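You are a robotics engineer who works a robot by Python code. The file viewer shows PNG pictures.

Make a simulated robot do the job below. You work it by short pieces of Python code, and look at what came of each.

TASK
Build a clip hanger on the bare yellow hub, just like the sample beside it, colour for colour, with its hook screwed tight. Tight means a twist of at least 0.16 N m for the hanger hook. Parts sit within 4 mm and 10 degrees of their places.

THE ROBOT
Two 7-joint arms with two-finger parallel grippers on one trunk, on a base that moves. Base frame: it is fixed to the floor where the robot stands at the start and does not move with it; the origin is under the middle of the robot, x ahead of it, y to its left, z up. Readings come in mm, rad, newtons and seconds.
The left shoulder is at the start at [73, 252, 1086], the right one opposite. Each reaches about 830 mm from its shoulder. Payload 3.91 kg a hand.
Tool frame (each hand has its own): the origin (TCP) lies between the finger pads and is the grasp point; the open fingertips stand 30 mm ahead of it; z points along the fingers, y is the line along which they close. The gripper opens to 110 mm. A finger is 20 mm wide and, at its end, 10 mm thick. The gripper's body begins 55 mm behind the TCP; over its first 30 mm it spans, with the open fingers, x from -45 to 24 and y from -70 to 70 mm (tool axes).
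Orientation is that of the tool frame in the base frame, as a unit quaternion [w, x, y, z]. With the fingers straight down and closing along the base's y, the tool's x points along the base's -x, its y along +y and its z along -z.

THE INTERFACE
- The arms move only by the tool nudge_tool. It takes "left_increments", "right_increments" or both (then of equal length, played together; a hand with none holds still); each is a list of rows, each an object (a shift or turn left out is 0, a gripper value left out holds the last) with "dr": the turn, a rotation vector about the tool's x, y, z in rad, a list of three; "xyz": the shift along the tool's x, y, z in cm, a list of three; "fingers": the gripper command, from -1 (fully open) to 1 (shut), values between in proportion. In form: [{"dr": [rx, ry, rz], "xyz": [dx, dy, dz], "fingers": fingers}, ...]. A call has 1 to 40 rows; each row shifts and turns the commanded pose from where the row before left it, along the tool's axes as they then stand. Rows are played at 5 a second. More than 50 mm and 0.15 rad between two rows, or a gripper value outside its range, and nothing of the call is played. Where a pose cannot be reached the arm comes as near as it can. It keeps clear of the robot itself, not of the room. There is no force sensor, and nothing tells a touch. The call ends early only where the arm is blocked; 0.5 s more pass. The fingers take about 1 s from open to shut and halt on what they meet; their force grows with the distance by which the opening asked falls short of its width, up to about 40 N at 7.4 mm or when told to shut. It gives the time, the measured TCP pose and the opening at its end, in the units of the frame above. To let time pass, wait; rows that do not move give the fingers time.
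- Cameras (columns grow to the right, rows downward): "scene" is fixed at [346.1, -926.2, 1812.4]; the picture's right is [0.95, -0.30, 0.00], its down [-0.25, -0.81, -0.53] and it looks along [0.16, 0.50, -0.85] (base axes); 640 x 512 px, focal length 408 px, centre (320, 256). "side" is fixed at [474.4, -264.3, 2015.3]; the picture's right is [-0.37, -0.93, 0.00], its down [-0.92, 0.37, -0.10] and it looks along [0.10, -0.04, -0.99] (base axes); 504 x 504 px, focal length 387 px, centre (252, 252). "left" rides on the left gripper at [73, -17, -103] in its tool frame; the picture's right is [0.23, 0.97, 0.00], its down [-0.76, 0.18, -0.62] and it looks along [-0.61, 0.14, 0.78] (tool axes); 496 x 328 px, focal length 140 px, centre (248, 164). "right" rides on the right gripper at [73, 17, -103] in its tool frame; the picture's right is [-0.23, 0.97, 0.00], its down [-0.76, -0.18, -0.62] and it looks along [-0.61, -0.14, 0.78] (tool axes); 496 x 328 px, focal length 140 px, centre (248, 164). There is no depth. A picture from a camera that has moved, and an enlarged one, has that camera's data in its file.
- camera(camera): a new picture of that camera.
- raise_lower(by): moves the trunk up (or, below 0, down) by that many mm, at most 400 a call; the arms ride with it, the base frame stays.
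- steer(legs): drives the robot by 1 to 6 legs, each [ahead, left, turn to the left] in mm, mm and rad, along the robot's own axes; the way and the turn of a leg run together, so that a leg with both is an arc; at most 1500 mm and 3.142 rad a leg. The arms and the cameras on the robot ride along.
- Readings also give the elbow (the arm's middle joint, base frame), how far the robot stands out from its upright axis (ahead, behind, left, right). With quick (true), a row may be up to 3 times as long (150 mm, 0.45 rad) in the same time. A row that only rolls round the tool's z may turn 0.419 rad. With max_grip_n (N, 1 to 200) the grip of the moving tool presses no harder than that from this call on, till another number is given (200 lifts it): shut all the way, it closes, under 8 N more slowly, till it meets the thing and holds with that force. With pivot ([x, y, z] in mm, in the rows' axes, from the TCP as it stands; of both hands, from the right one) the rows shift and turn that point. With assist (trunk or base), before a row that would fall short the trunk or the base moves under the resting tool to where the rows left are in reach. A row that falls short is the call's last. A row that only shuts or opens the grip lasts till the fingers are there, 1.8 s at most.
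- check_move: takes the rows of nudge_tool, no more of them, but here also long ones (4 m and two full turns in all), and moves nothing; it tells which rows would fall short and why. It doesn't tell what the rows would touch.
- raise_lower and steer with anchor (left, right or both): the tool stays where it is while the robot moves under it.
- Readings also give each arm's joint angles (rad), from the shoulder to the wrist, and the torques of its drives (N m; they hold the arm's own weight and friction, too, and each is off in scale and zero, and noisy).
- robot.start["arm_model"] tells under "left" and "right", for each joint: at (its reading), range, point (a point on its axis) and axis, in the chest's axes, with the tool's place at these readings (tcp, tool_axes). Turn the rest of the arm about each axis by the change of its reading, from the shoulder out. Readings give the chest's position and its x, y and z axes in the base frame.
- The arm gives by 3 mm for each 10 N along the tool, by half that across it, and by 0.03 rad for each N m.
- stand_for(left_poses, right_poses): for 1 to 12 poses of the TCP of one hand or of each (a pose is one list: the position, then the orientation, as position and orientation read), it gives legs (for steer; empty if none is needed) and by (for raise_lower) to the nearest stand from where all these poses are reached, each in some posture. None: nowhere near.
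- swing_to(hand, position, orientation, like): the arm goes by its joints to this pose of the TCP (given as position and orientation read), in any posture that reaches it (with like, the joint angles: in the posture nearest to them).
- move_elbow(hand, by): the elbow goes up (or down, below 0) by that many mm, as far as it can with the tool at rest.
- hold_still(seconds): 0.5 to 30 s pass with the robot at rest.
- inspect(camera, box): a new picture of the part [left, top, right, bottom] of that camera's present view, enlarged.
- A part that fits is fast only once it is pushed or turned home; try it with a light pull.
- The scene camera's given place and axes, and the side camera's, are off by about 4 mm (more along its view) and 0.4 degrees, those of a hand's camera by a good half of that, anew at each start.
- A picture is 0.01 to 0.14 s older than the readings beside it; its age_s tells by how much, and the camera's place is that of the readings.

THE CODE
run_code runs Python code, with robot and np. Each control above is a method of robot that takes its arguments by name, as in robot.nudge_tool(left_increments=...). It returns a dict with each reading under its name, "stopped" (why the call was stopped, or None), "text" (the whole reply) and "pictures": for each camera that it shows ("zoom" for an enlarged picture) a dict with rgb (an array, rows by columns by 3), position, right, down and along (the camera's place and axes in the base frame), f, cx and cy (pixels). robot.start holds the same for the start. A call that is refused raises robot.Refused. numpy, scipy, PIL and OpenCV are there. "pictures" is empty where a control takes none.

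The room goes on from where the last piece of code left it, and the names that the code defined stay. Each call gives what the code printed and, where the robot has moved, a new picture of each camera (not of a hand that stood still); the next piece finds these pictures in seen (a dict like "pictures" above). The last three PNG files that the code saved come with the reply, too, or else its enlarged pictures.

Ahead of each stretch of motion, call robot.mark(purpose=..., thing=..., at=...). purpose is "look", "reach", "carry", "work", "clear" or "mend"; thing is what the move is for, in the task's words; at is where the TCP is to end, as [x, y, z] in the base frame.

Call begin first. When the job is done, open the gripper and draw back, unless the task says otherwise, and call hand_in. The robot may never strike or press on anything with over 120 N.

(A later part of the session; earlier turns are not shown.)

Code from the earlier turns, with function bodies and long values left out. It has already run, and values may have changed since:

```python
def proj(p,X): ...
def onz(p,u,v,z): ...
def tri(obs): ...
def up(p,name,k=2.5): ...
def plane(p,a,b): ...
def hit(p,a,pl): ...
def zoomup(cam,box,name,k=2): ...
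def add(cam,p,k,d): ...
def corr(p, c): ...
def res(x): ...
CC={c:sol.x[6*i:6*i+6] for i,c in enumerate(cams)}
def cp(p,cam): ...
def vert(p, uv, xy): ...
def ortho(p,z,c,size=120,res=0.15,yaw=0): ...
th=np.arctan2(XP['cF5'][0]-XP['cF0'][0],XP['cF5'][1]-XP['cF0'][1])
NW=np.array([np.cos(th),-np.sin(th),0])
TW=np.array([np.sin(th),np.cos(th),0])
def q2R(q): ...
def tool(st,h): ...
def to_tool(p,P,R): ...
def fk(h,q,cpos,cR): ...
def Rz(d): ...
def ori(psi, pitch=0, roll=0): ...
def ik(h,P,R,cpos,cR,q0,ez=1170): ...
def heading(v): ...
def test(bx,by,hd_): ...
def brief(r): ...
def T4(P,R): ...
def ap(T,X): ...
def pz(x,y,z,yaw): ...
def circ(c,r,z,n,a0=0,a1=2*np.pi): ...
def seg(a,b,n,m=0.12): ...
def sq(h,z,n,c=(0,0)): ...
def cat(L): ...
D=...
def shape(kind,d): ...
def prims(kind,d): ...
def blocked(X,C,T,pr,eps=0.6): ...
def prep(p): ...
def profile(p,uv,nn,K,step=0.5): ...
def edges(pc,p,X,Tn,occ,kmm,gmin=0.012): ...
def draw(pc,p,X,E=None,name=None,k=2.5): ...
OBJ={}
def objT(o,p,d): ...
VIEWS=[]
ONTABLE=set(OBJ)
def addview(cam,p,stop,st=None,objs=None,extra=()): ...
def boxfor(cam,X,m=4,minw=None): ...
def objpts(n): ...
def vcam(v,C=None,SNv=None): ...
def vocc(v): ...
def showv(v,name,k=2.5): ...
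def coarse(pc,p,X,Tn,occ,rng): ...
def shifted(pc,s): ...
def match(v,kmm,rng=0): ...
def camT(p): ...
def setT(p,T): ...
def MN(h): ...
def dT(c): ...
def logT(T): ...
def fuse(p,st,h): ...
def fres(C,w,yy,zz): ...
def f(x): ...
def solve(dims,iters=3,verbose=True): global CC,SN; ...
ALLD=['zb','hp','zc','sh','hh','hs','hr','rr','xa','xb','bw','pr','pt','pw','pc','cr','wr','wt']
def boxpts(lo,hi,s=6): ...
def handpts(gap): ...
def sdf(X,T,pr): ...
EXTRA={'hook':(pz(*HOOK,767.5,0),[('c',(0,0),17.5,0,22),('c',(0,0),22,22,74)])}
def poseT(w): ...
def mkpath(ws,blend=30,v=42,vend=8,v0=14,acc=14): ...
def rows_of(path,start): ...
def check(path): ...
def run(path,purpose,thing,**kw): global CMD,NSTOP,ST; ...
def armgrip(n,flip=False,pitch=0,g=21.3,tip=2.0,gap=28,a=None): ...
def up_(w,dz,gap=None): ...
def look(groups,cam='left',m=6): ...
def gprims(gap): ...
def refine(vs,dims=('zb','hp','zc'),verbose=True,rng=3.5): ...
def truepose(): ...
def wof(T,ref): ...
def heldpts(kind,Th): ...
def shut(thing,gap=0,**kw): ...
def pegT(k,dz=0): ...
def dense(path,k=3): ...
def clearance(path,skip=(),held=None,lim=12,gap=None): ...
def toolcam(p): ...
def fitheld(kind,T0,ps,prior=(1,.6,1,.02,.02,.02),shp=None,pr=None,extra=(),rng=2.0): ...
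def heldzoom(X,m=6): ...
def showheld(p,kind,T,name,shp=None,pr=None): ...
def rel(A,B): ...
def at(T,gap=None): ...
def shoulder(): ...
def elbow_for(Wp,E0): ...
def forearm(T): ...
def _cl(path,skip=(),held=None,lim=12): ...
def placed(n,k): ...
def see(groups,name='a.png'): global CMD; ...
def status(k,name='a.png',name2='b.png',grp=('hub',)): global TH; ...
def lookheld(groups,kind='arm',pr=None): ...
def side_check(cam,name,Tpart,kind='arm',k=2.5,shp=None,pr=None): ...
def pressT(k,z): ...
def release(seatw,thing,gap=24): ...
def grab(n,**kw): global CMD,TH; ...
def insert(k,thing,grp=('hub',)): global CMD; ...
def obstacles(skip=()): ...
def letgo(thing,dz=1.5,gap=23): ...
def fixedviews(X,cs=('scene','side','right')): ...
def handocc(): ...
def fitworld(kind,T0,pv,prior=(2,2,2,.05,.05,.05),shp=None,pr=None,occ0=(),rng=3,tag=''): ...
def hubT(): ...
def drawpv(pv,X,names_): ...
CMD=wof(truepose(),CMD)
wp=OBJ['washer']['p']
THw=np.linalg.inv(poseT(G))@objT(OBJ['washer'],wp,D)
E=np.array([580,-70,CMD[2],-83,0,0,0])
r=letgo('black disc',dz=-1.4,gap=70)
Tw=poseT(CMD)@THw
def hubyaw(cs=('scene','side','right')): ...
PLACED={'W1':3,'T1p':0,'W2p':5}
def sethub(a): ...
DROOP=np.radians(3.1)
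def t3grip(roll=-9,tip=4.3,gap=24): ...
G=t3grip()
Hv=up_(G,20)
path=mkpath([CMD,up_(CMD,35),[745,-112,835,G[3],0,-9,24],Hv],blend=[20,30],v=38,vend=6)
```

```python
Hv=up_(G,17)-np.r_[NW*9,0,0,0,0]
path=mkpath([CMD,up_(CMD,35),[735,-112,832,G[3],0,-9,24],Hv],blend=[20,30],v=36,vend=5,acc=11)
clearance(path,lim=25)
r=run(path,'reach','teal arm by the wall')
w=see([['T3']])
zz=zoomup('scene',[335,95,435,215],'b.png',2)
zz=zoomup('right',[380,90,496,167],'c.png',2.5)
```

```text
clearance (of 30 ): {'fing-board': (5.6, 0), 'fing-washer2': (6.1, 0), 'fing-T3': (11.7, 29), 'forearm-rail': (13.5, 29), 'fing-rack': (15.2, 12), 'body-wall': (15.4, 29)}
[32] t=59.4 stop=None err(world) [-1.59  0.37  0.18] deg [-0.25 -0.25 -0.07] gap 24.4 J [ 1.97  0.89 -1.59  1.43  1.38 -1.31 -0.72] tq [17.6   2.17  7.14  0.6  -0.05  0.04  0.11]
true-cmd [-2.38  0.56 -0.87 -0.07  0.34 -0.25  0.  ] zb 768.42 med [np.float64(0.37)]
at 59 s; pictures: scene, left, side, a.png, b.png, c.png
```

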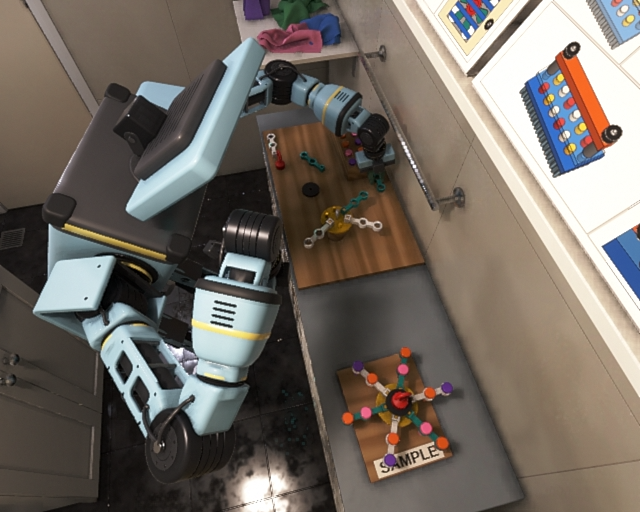

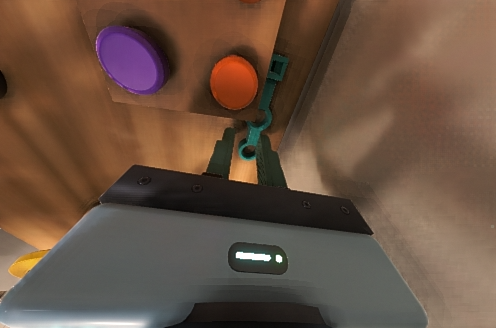

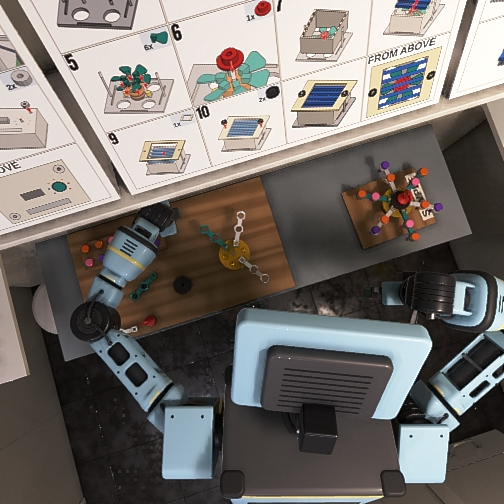

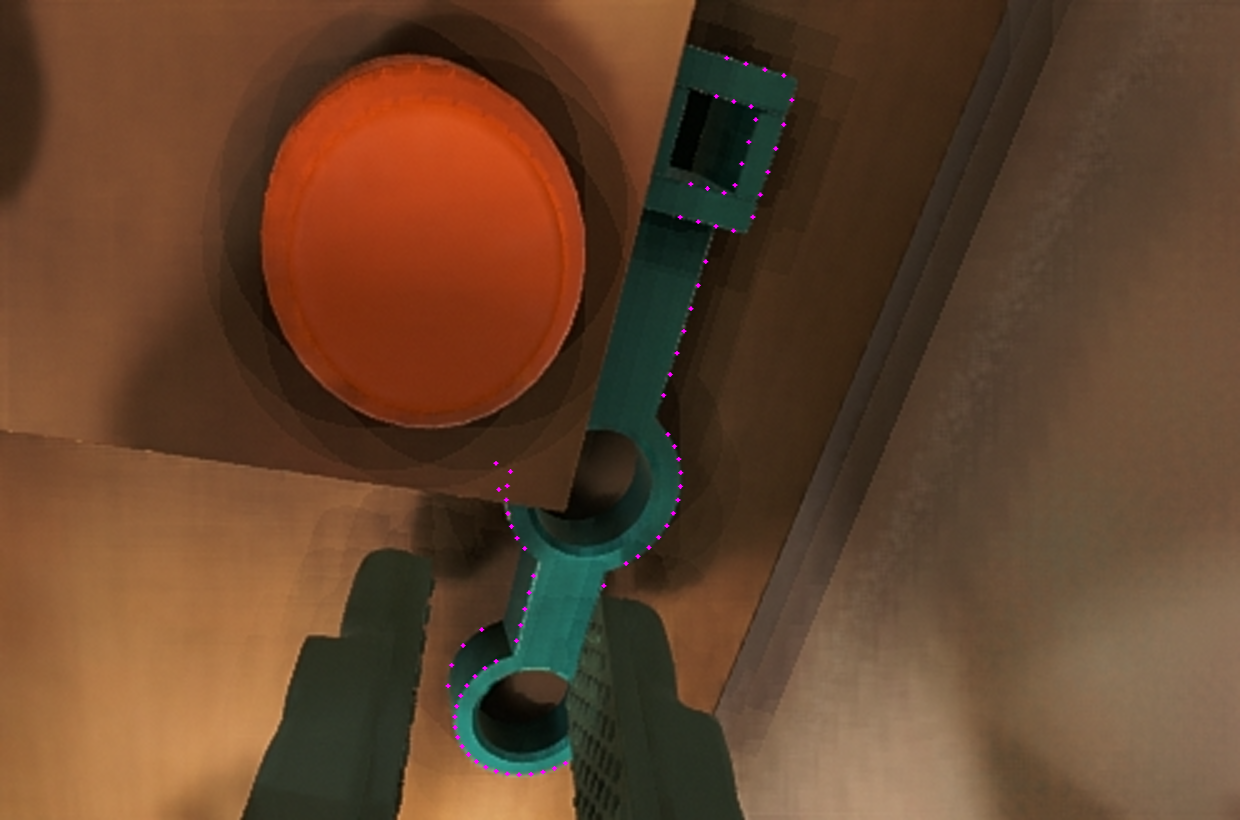

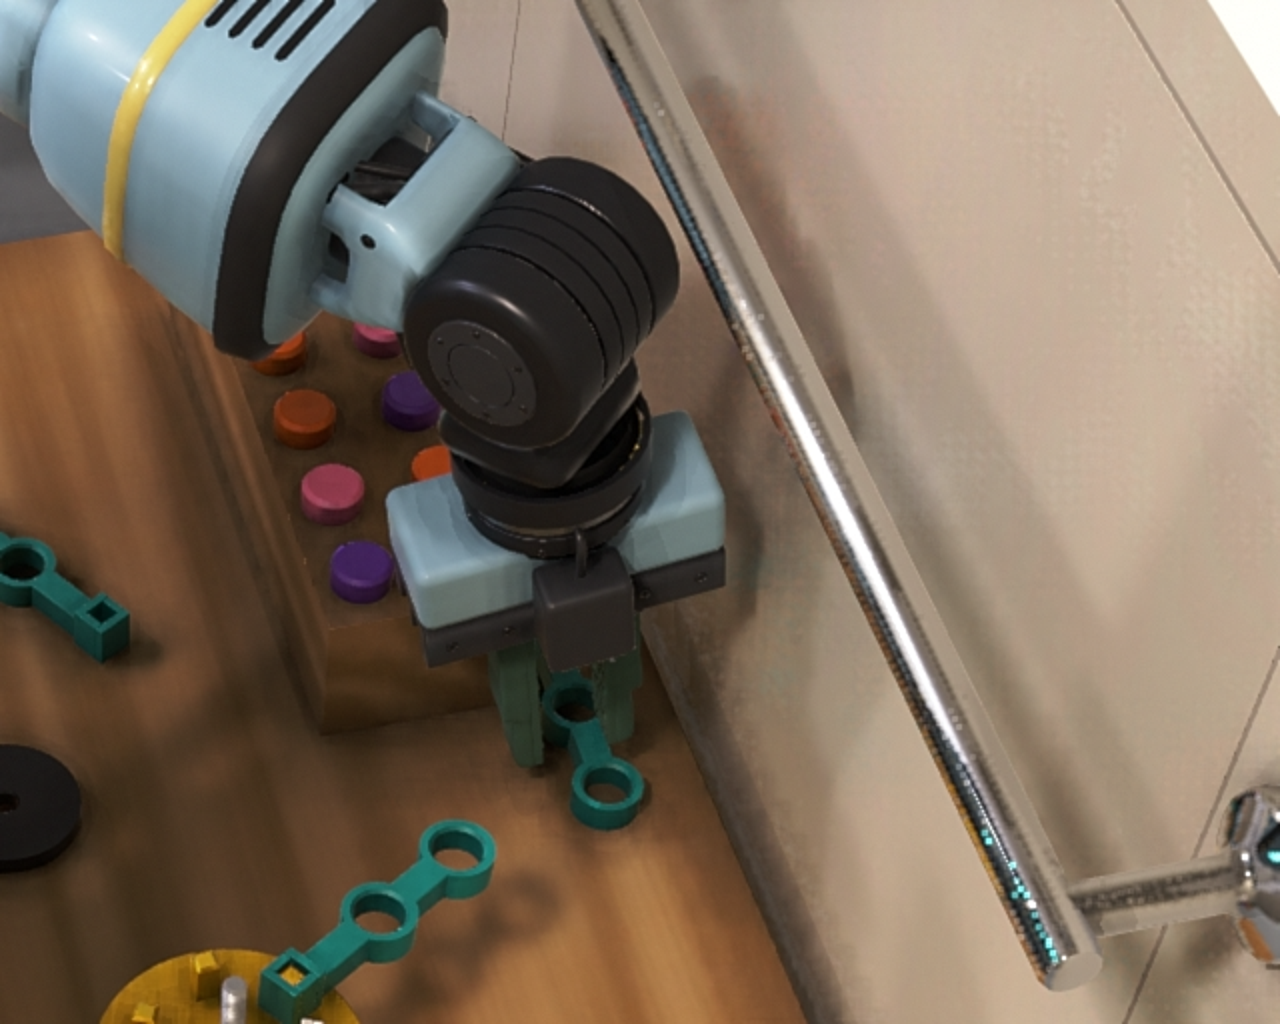

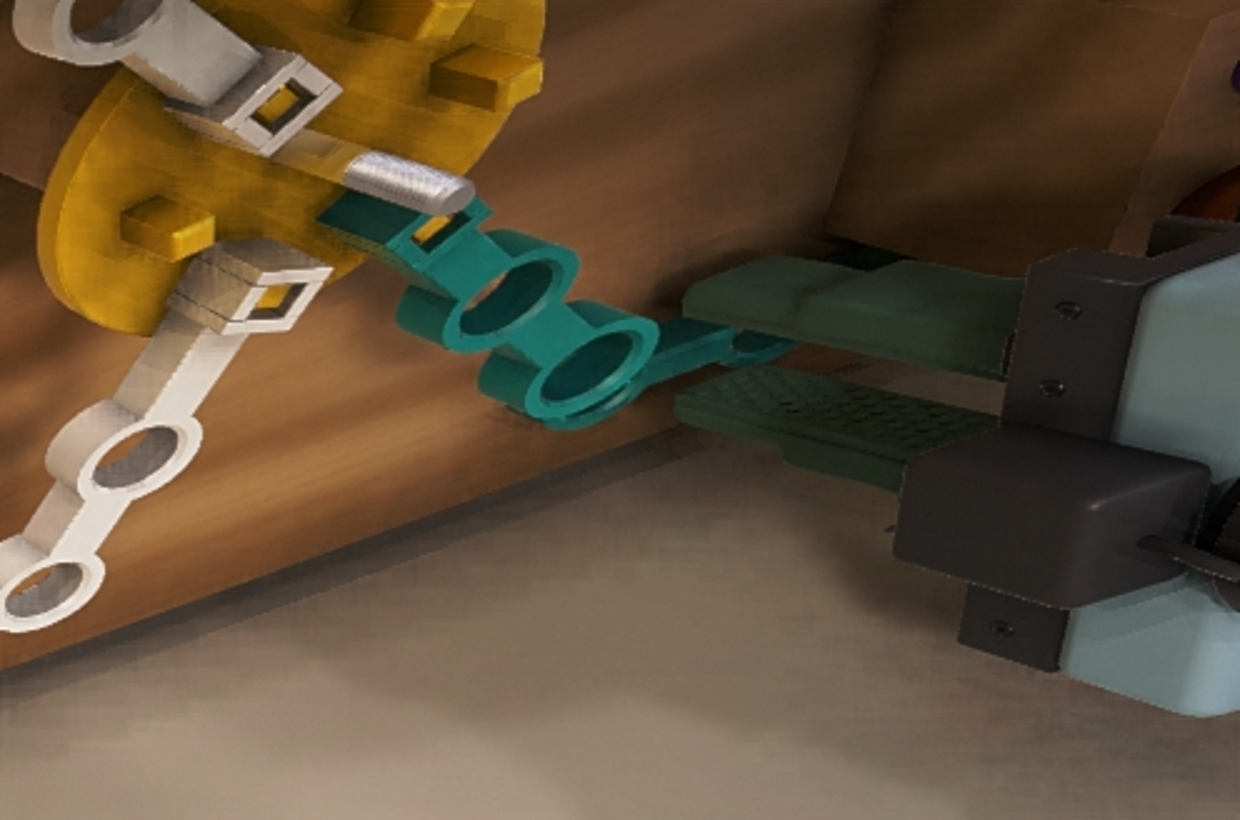

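```python
RACK=(pz(*OBJ['cF0']['p'][:2],D['zc']-1.5,-th),[('b',(-18.5,-21,-69),(63,232,-8.0))])
CMD=wof(truepose(),CMD)
G=t3grip()
TH=np.linalg.inv(poseT(G))@objT(OBJ['T3'],OBJ['T3']['p'],D)
path=mkpath([CMD,up_(G,13),G],blend=4,v=10,v0=6,vend=3,acc=4);clearance(path,lim=10)
r=run(path,'reach','teal arm by the wall')
w=see([['T3']],'b.png')
r=shut('teal arm by the wall')
ONTABLE.discard('T3')
ph=heldzoom(ap(TH,np.array([[-8,-8,0],[100,8,12.]])));TH1=fitheld('arm',TH,[ph],prior=(1.5,1.5,1.5,.1,.03,.03),extra=[(np.linalg.inv(poseT(CMD))@RACK[0],RACK[1])]);showheld(ph,'arm',TH1,'a.png')
```

```text
clearance (of 12 ): {'fing-board': (0.9, 11), 'fing-T3': (2.5, 11), 'body-wall': (6.4, 11), 'forearm-rail': (8.4, 5)}
[33] t=60.5 stop=None err(world) [1.27 0.13 0.35] deg [ 0.25  0.06 -0.07] gap 24.3 J [ 1.94  0.85 -1.59  1.34  1.38 -1.3  -0.77] tq [17.49  1.73  6.92  0.53  0.06 -0.01  0.12]
true-cmd [ 1.25 -0.02  0.48 -0.03 -0.22  0.13  0.  ] zb 768.4 med [np.float64(0.53)]
[34] t=61.0 stop=None err(world) [0.77 0.13 1.65] deg [ 0.25  0.06 -0.07] gap 11.4 J [ 1.94  0.85 -1.59  1.34  1.38 -1.3  -0.77] tq [17.2   1.93  6.69  0.42  0.01 -0.01  0.  ]
held shift [0.36 0.44 0.18] deg [4.15 0.31 0.14] sd [0.16 0.55 0.71 1.66 0.44 0.39] n 66 med 0.29
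at 61 s; pictures: scene, left, side, b.png, a.png
```

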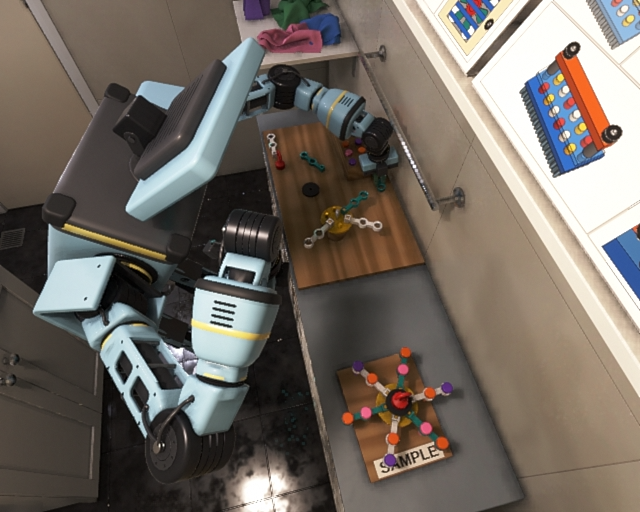

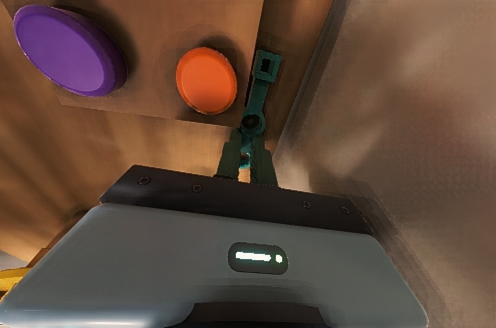

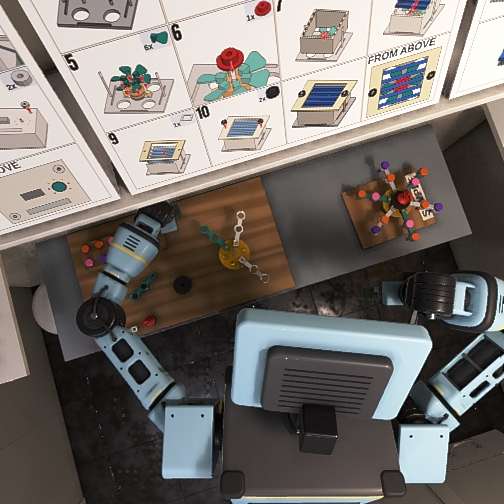

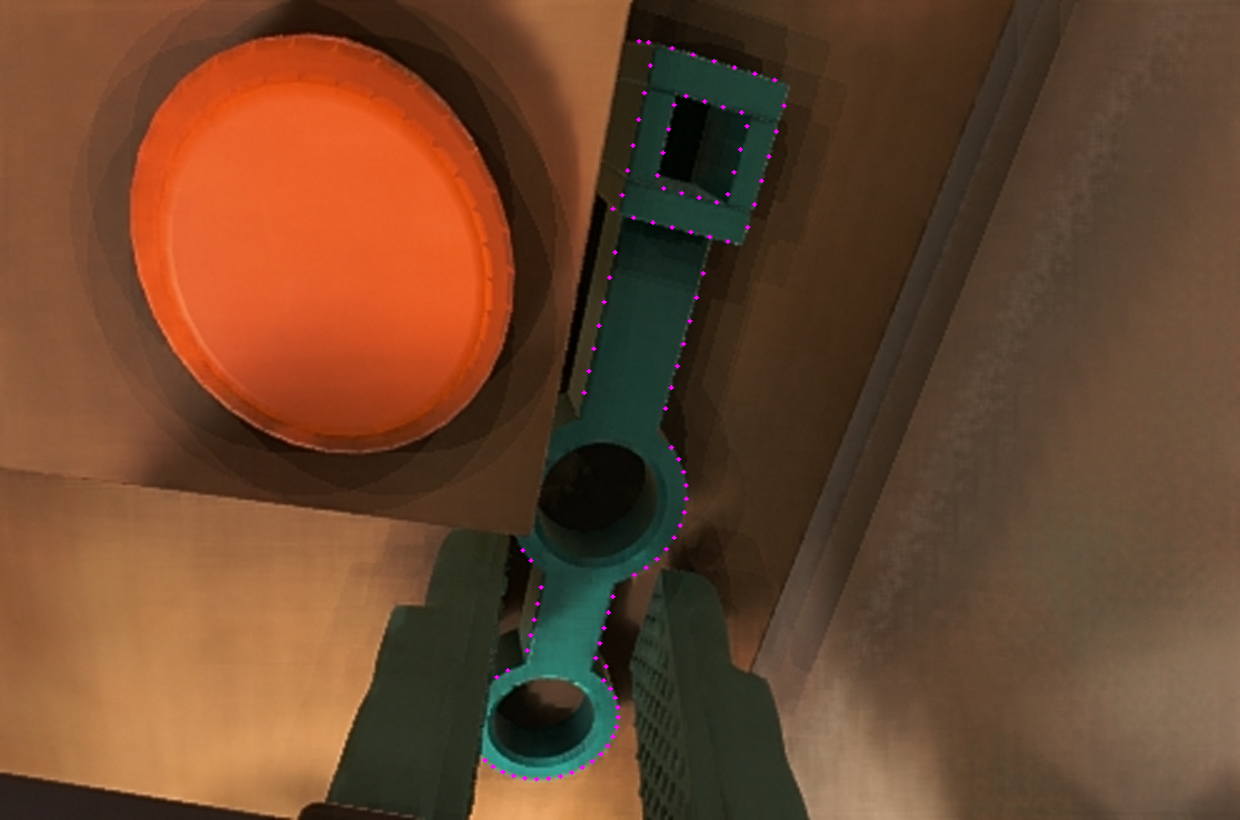

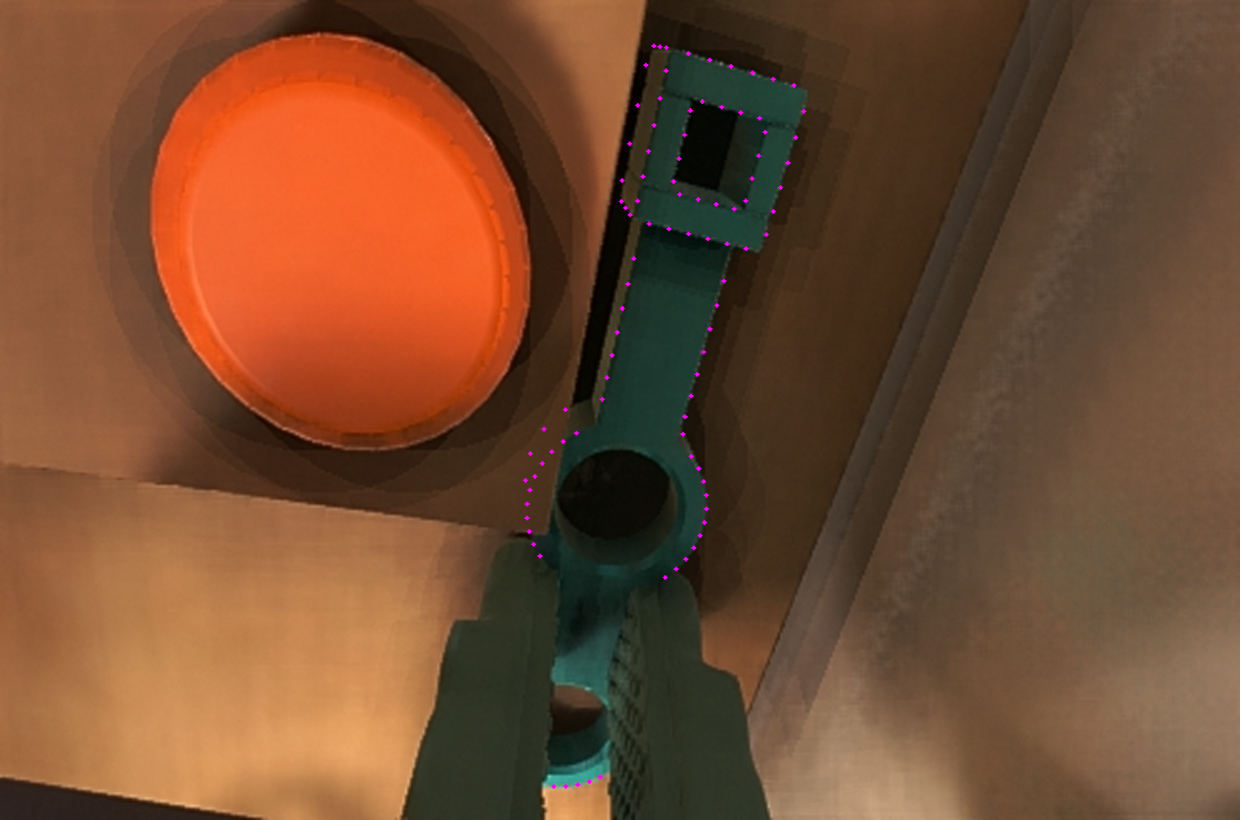

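```python
TH0=TH.copy();TH=TH1
H=wof(pegT(4,25)@np.linalg.inv(TH),np.r_[0,0,0,-91,0,-5,0]);print(H)
c=CMD.copy()
def off(w,n=0,t=0,z=0): return w+np.r_[NW*n+TW*t+[0,0,z],0,0,0,0]
path=mkpath([c,off(c,0,0,8),off(c,-3,-47,12),off(c,-42,-46,38),off(c,-72,-42,112),up_(H,28)+[14,8,0,0,0,0,0],H],blend=[5,10,15,25,14],v=30,v0=8,vend=5,acc=7)
clearance(path,held=heldpts('arm',TH),gap=12,lim=20);check(path)
```

```text
[ 593.71 -355.58  905.25  -94.43    0.32   -4.85    0.  ]
clearance (of 54 ): {'held-board': (1.2, 0), 'held-rack': (2.9, 9), 'fing-board': (4.3, 0), 'body-wall': (6.4, 0), 'forearm-rail': (7.5, 8), 'held-hub': (9.0, 53), 'held-W1': (9.6, 53), 'held-W2p': (11.7, 53), 'held-T1p': (14.6, 19), 'held-cB0': (16.6, 16)}
check: every row is in reach
at 61 s; pictures: scene, side
```

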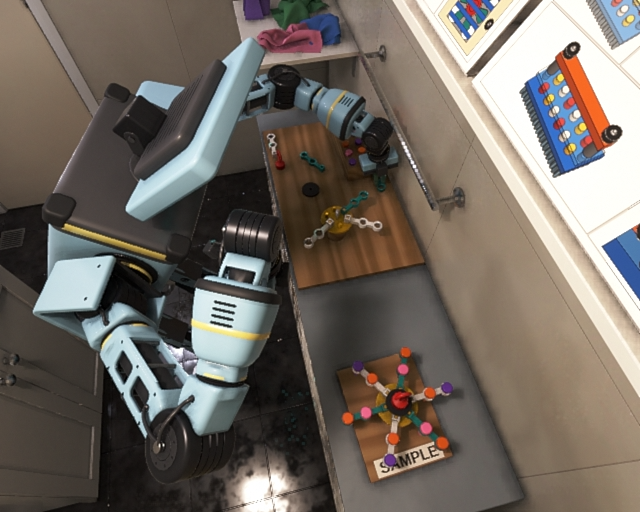

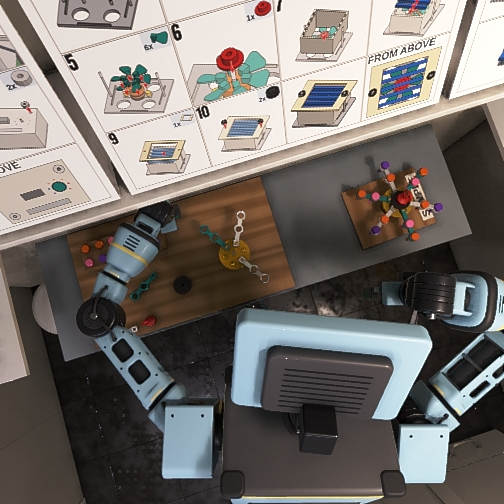

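```python
HY=np.radians(28.98)
def pegT(k,dz=0):
    h=OBJ['hub']['p'];a=HY+k*np.pi/3;return pz(h[0]+D['pc']*np.cos(a),h[1]+D['pc']*np.sin(a),D['zb']+D['hp']+dz,a)
def hubT(): h=OBJ['hub']['p'];return pz(h[0],h[1],D['zb']+D['hp'],HY)
def sethub(a):
    global HY
    HY=a;print('hub yaw',round(np.degrees(a),2))
    for n,k in PLACED.items(): EXTRA[n]=(pegT(k)@dT(np.array([0,0,1.2,0,DROOP,0])),prims('arm',D))
sethub(HY)
_match=match
def match(v,kmm,rng=0):
    if 'hub' in v['objs'] and v['stop'][1]>5:
        y=OBJ['hub']['p'][2];OBJ['hub']['p'][2]=HY;_match(v,kmm,rng);OBJ['hub']['p'][2]=y
        pc=vcam(v);M=[]
        for m in v['M']:
            if m[0]=='hub':   # round rim only; carry its samples over to the reference yaw
                k=m[1]<100;i=m[1][k];Xn=ap(hubT(),shape('hub',D)[0][i]);Xo=ap(objT(OBJ['hub'],OBJ['hub']['p'],D),shape('hub',D)[0][i])
                d=((m[2][k]-proj(pc,Xn))*m[3][k]).sum(1);t=proj(pc,Xo+shape('hub',D)[1][i]@Rz(np.degrees(y)).T*.1)-proj(pc,Xo);t/=np.linalg.norm(t,axis=1)[:,None];nn=np.stack([-t[:,1],t[:,0]],1)
                M.append(('hub',i,proj(pc,Xo)+d[:,None]*nn,nn,m[4]))
            else: M.append(m)
        v['M']=M
    else: _match(v,kmm,rng)
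def hubyaw_hand(v):
    T=hubT()
    for _ in range(2): T=fitworld('hub',T,[(vcam(v),v['p'])],prior=(.1,.1,.1,.001,.001,.1),occ0=v['extra'],tag='hub(hand)',rng=0)
    return np.arctan2(T[1,0],T[0,0])
def showhub(v,name):
    y=OBJ['hub']['p'][2];OBJ['hub']['p'][2]=HY;showv(v,name);OBJ['hub']['p'][2]=y
def status(k,name='a.png',name2='b.png',grp=('hub',),prior=(1,.6,.7,.02,.02,.02),yaw=False):
    global TH
    ph=heldzoom(ap(TH,np.array([[-8,-8,0],[60 if 0<TH[0,3]<40 else 104,8,12.]])));TH=fitheld('arm',TH,[ph],prior=prior);showheld(ph,'arm',TH,name)
    vs=lookheld([[g] for g in grp]);a=hubyaw_hand(vs[0]);print('hub yaw by hand camera',np.degrees(a).round(2))
    if yaw: sethub(a)
    print('socket in peg frame',rel(pegT(k),truepose()@TH));showhub(vs[0],name2);return vs
H=wof(pegT(4,25)@np.linalg.inv(TH),np.r_[0,0,0,-91,0,-5,0]);print(H)
path=mkpath([c,off(c,0,0,7),off(c,0,-54,10),off(c,-42,-50,36),off(c,-72,-40,112),up_(H,28)+[14,8,0,0,0,0,0],H],blend=[4,8,15,25,14],v=28,v0=7,vend=5,acc=6)
clearance(path,held=heldpts('arm',TH),gap=12,lim=20)
r=run(path,'carry','teal arm')
vs=status(4,prior=(1.5,1.5,1.5,.1,.04,.03));side_check('right','c.png',truepose()@TH)
```

```text
hub yaw 28.98
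[ 599.22 -355.97  905.25  -91.15    0.32   -4.85    0.  ]
clearance (of 60 ): {'held-board': (0.9, 0), 'fing-board': (3.9, 0), 'body-wall': (6.4, 8), 'forearm-rail': (6.5, 8), 'held-rack': (8.0, 9), 'held-hub': (9.0, 59), 'held-W2p': (10.6, 59), 'held-W1': (10.6, 59), 'held-T1p': (14.9, 22), 'body-T1p': (15.9, 12), 'held-cB0': (18.5, 19)}
[35] t=65.4 stop=None err(world) [ 2.18  0.67 -1.25] deg [ 0.05 -0.01 -0.08] gap 11.3 J [ 2.11  0.4  -1.55  1.67  1.49 -1.59  0.06] tq [18.75  0.39  7.56  0.39 -0.02 -0.03  0.05]
held shift [ 0.18 -0.06 -0.69] deg [ 0.07 -0.45  0.07] sd [0.15 0.23 0.61 0.7  0.41 0.19] n 90 med 0.29
true-cmd [ 2.09 -0.32 -1.05 -0.09  0.02  0.03  0.  ] zb 768.4 hub [ 603.3  -259.55] med [(21, np.float64(0.45))]
hub(hand) shift [ 0.02  0.   -0.02] deg [ 0.    0.   -2.31] sd [0.08 0.09 0.1  0.06 0.06 0.75] n [24] med 0.47
hub(hand) shift [ 0.02  0.   -0.02] deg [ 0.   0.  -0.1] sd [0.08 0.09 0.1  0.06 0.06 0.75] n [24] med 0.45
hub yaw by hand camera 26.57
socket in peg frame [ 0.51  2.11 23.25  0.04 -0.47 -0.02]
at 65 s; pictures: scene, left, side, a.png, b.png, c.png
```

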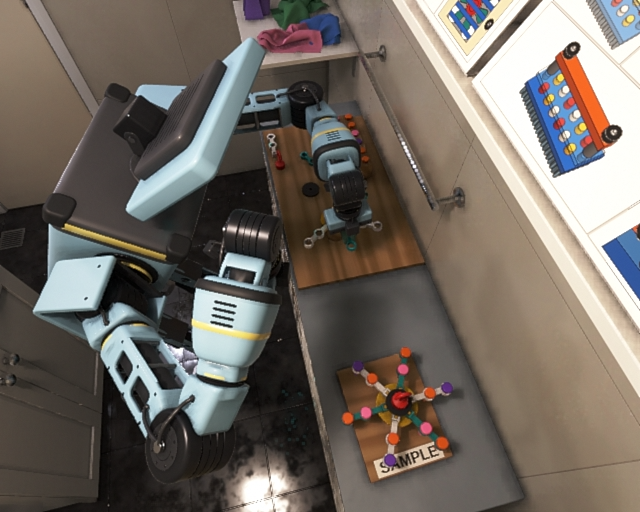

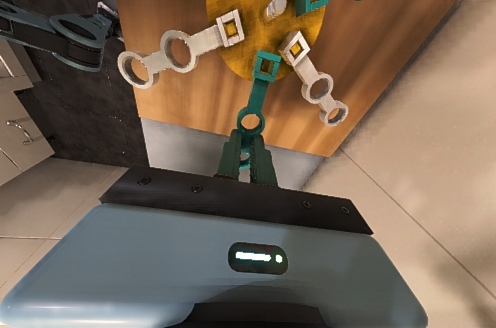

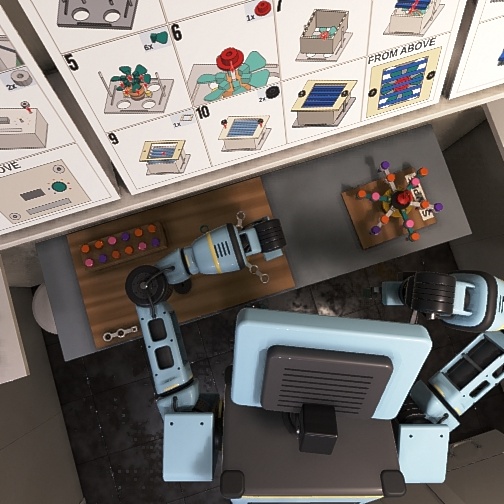

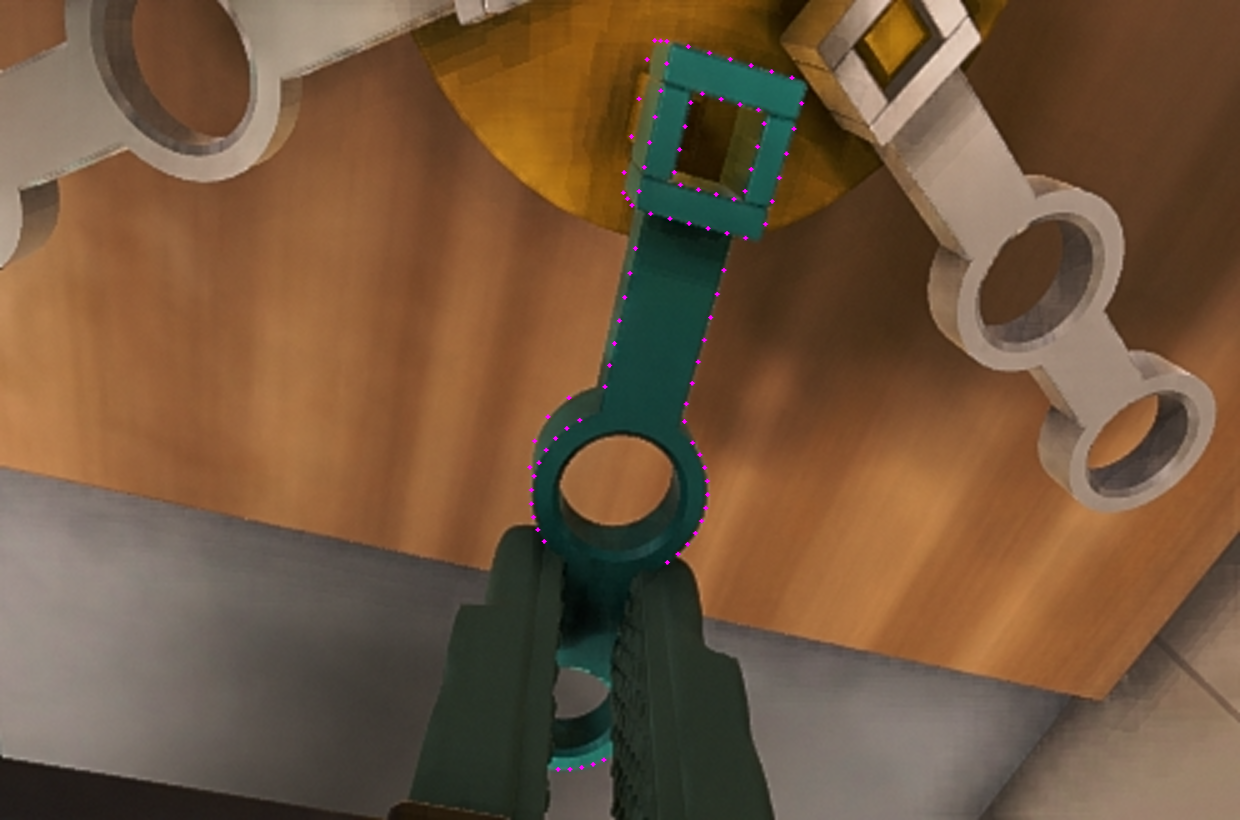

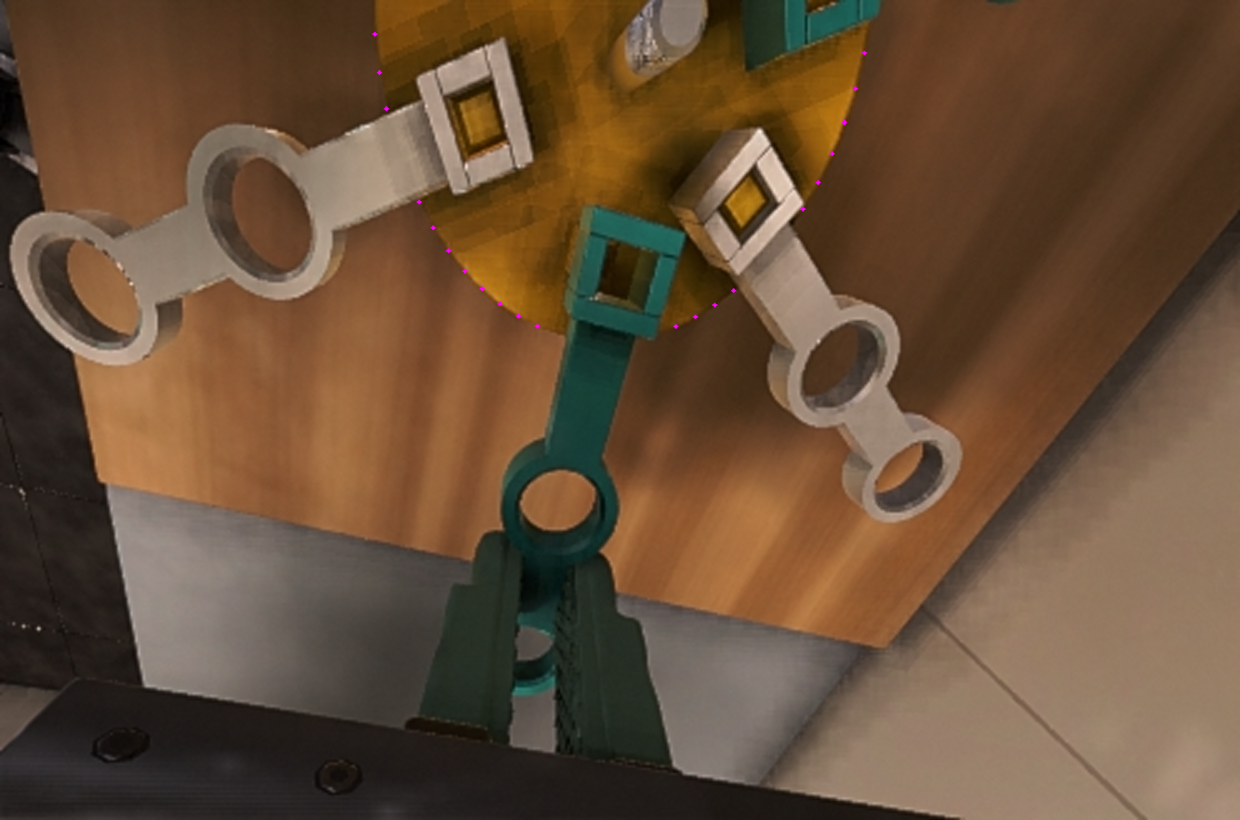

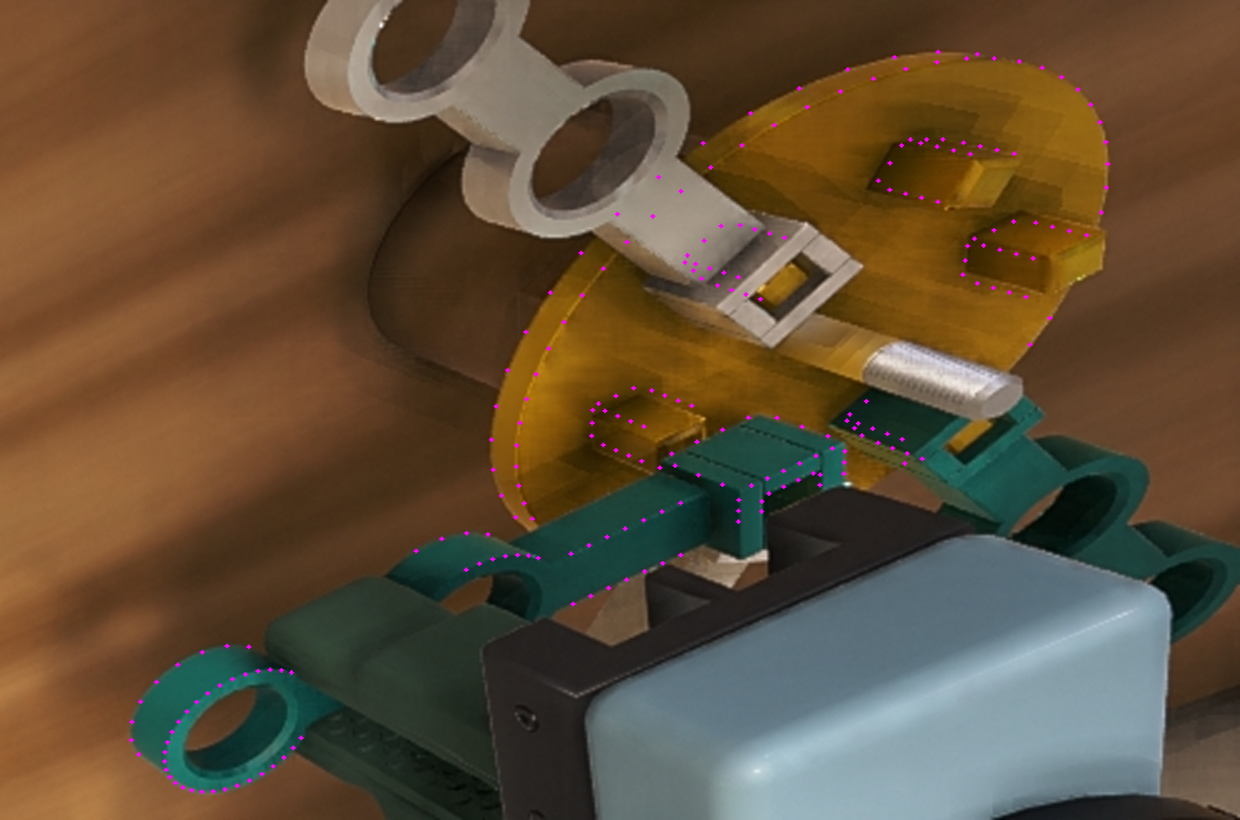

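```python
def hubyaw(cs=('scene','side','right'),show=False,extra=()):
    pv=fixedviews(objpts('hub'),cs);X,Tn=shape('hub',D);best=[]
    occ=handocc()+list(extra)
    for da in np.radians(np.arange(-9,9.1,1.5)):
        T=hubT()@dT(np.array([0,0,0,0,0,da]));s=0;n=0
        for pc,p in pv:
            e=edges(pc,p,ap(T,X[100:]),Tn[100:]@T[:3,:3].T,[(T,prims('hub',D))]+occ+[(pegT(k),prims('arm',D)) for k in PLACED.values()],1.0)
            if e is None: continue
            d=((proj(pc,ap(T,X[100:][e[0]]))-e[1])*e[2]).sum(1)/e[3];s+=np.exp(-(d/.35)**2).sum()
        best.append((s,da))
    print([round(b[0]) for b in best]);sethub(HY+max(best)[1]);T=hubT()
    for _ in range(2): T=fitworld('hub',T,pv,prior=(.3,.3,.3,.002,.002,.2),occ0=occ+list(EXTRA.values()),tag='hub',rng=0)
    sethub(np.arctan2(T[1,0],T[0,0]))
    if show: drawpv(pv,ap(hubT(),X),['a.png','b.png','c.png'])
hubyaw(show=True,extra=[(truepose()@TH,prims('arm',D))])
for n,k in(('W1',3),('W2p',5)):
    X=ap(EXTRA[n][0],shape('arm',D)[0]);T=fitworld('arm',EXTRA[n][0],[(vcam(vs[0]),vs[0]['p'])],prior=(.5,.5,.5,.02,.02,.08),rng=3,tag=n);print(rel(pegT(k),T))
```

```text
[12, 17, 14, 18, 23, 18, 35, 21, 18, 16, 17, 16, 20]
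hub yaw 28.98
hub shift [-0.02 -0.01  0.12] deg [ 0.01 -0.05 -0.05] sd [0.18 0.07 0.18 0.1  0.1  0.2 ] n [11, 104] med 0.72
hub shift [-0.05 -0.03  0.07] deg [ 0.   -0.04 -0.01] sd [0.18 0.07 0.19 0.1  0.1  0.2 ] n [10, 104] med 0.68
hub yaw 28.91
W1 shift [-0.55  0.61 -0.07] deg [0.01 0.13 0.23] sd [0.11 0.13 0.42 0.5  0.26 0.08] n [132] med 0.38
[-0.55  0.61  1.16  0.02  3.23  0.23]
W2p shift [-0.14 -0.23 -0.18] deg [0.02 0.03 0.16] sd [0.18 0.16 0.39 0.5  0.21 0.1 ] n [146] med 0.24
[-0.15 -0.23  1.03  0.02  3.13  0.16]
at 65 s; pictures: a.png, b.png, c.png
```

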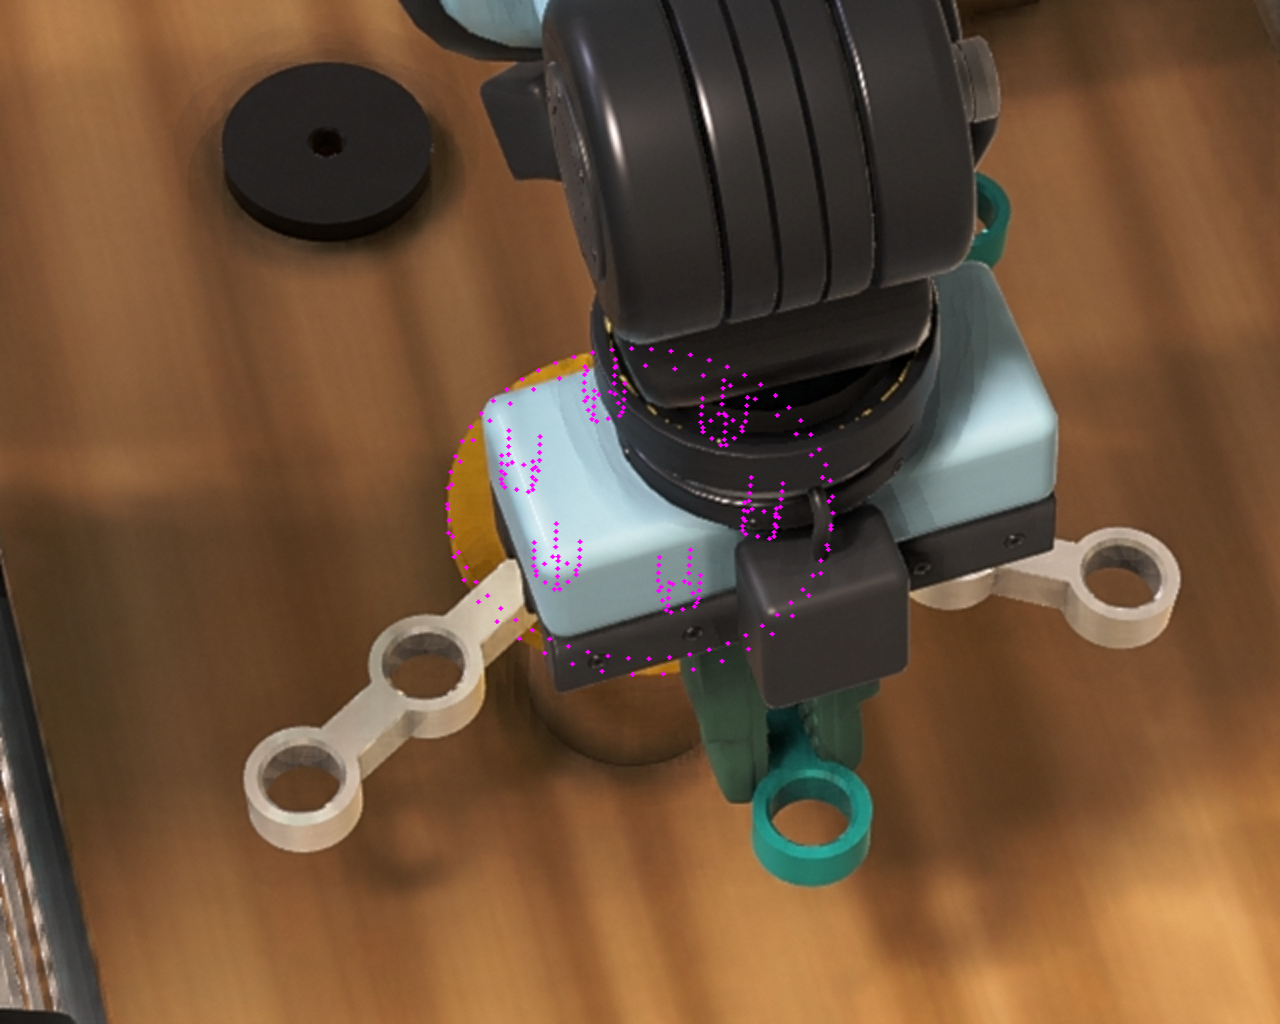

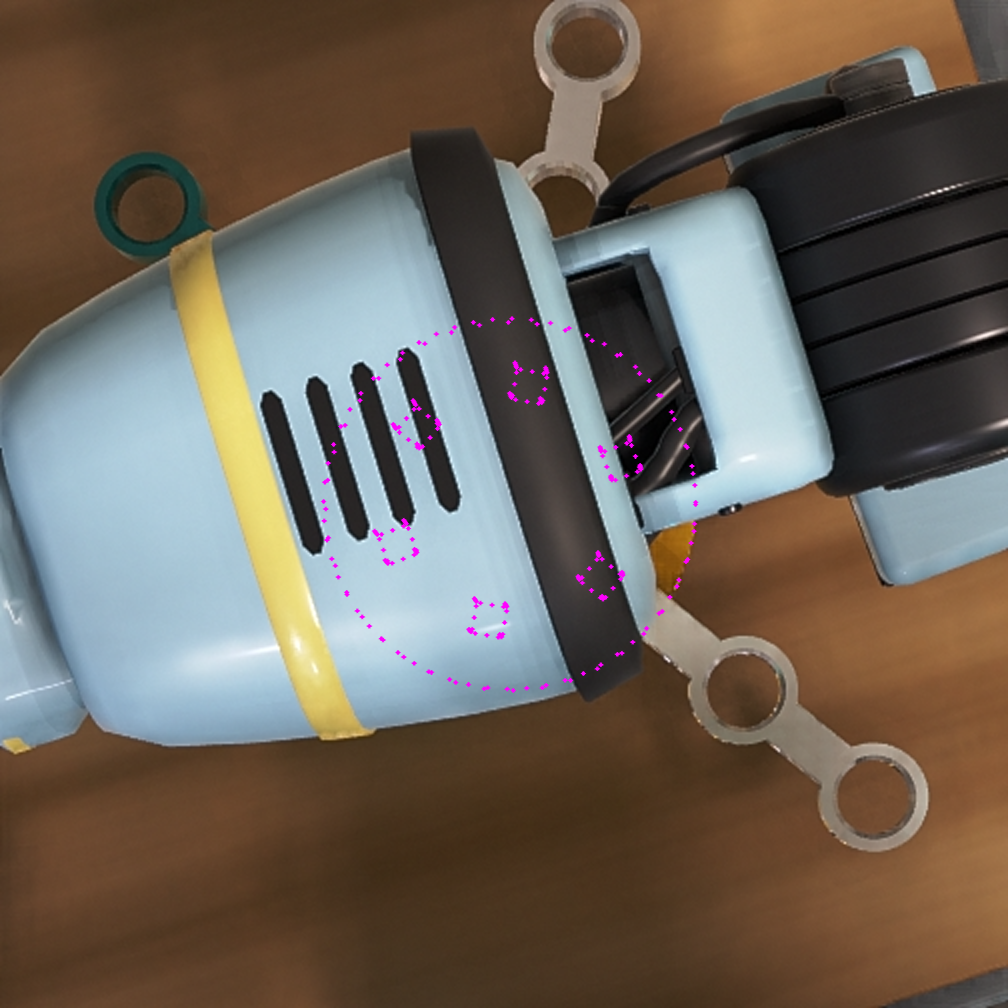

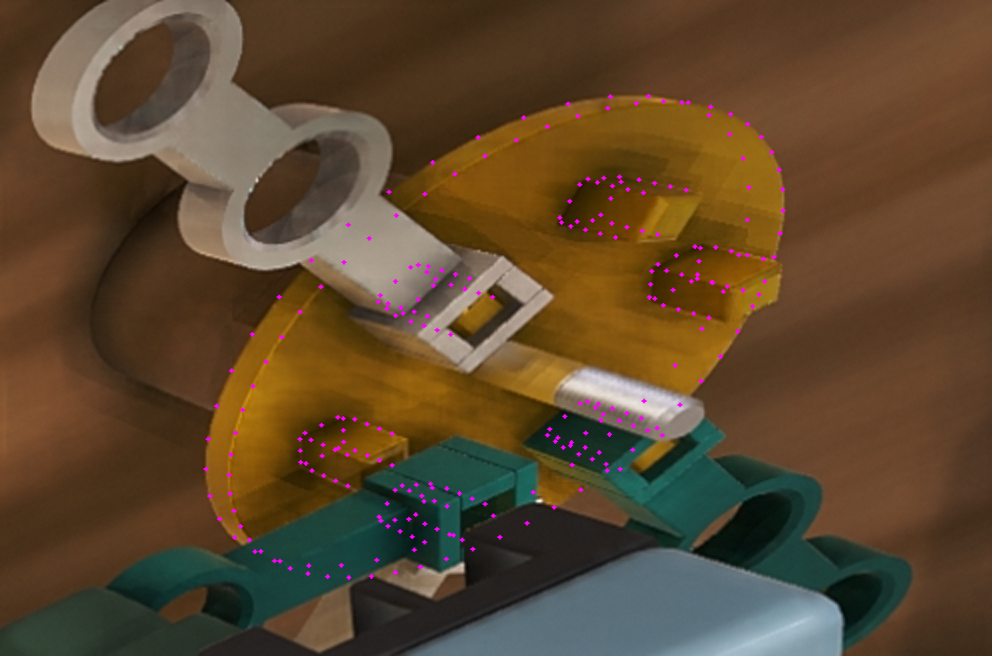

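```python
_objpts=objpts
def objpts(n): return ap(hubT(),shape('hub',D)[0]) if n=='hub' else _objpts(n)
print('socket in peg frame',rel(pegT(4),truepose()@TH))
CMD=wof(truepose(),CMD)
r=run(np.array([at(pegT(4,z)) for z in(21,19,17.5,15,12,8.5,5,2,0.3)]),'carry','teal arm onto its peg')
vs=status(4,prior=(1,1,1,.03,.04,.03));side_check('right','c.png',truepose()@TH)
```

```text
socket in peg frame [ 0.5   2.14 23.25  0.04 -0.47  0.05]
[36] t=67.7 stop=None err(world) [-0.94 -0.07  0.6 ] deg [0.25 0.24 0.09] gap 11.3 J [ 2.07  0.39 -1.57  1.67  1.46 -1.57  0.06] tq [18.89 -1.33  7.37 -0.09  0.13 -0.17  0.03]
held shift [ 0.06  0.44 -0.38] deg [ 1.15 -0.25 -0.28] sd [0.14 0.21 0.57 0.66 0.39 0.19] n 90 med 0.49
true-cmd [-0.14  0.17  0.57  0.08 -0.21  0.26  0.  ] zb 768.4 hub [ 603.3  -259.56] med [(21, np.float64(0.18))]
hub(hand) shift [-0.   -0.01 -0.  ] deg [-0.  0.  0.] sd [0.09 0.09 0.1  0.06 0.06 5.73] n [21] med 0.17
hub(hand) shift [-0.   -0.01 -0.  ] deg [-0.  0.  0.] sd [0.09 0.09 0.1  0.06 0.06 5.73] n [21] med 0.14
hub yaw by hand camera 28.91
socket in peg frame [-0.25  0.04  0.72  0.89 -0.04 -0.2 ]
at 68 s; pictures: scene, left, side, a.png, b.png, c.png
```

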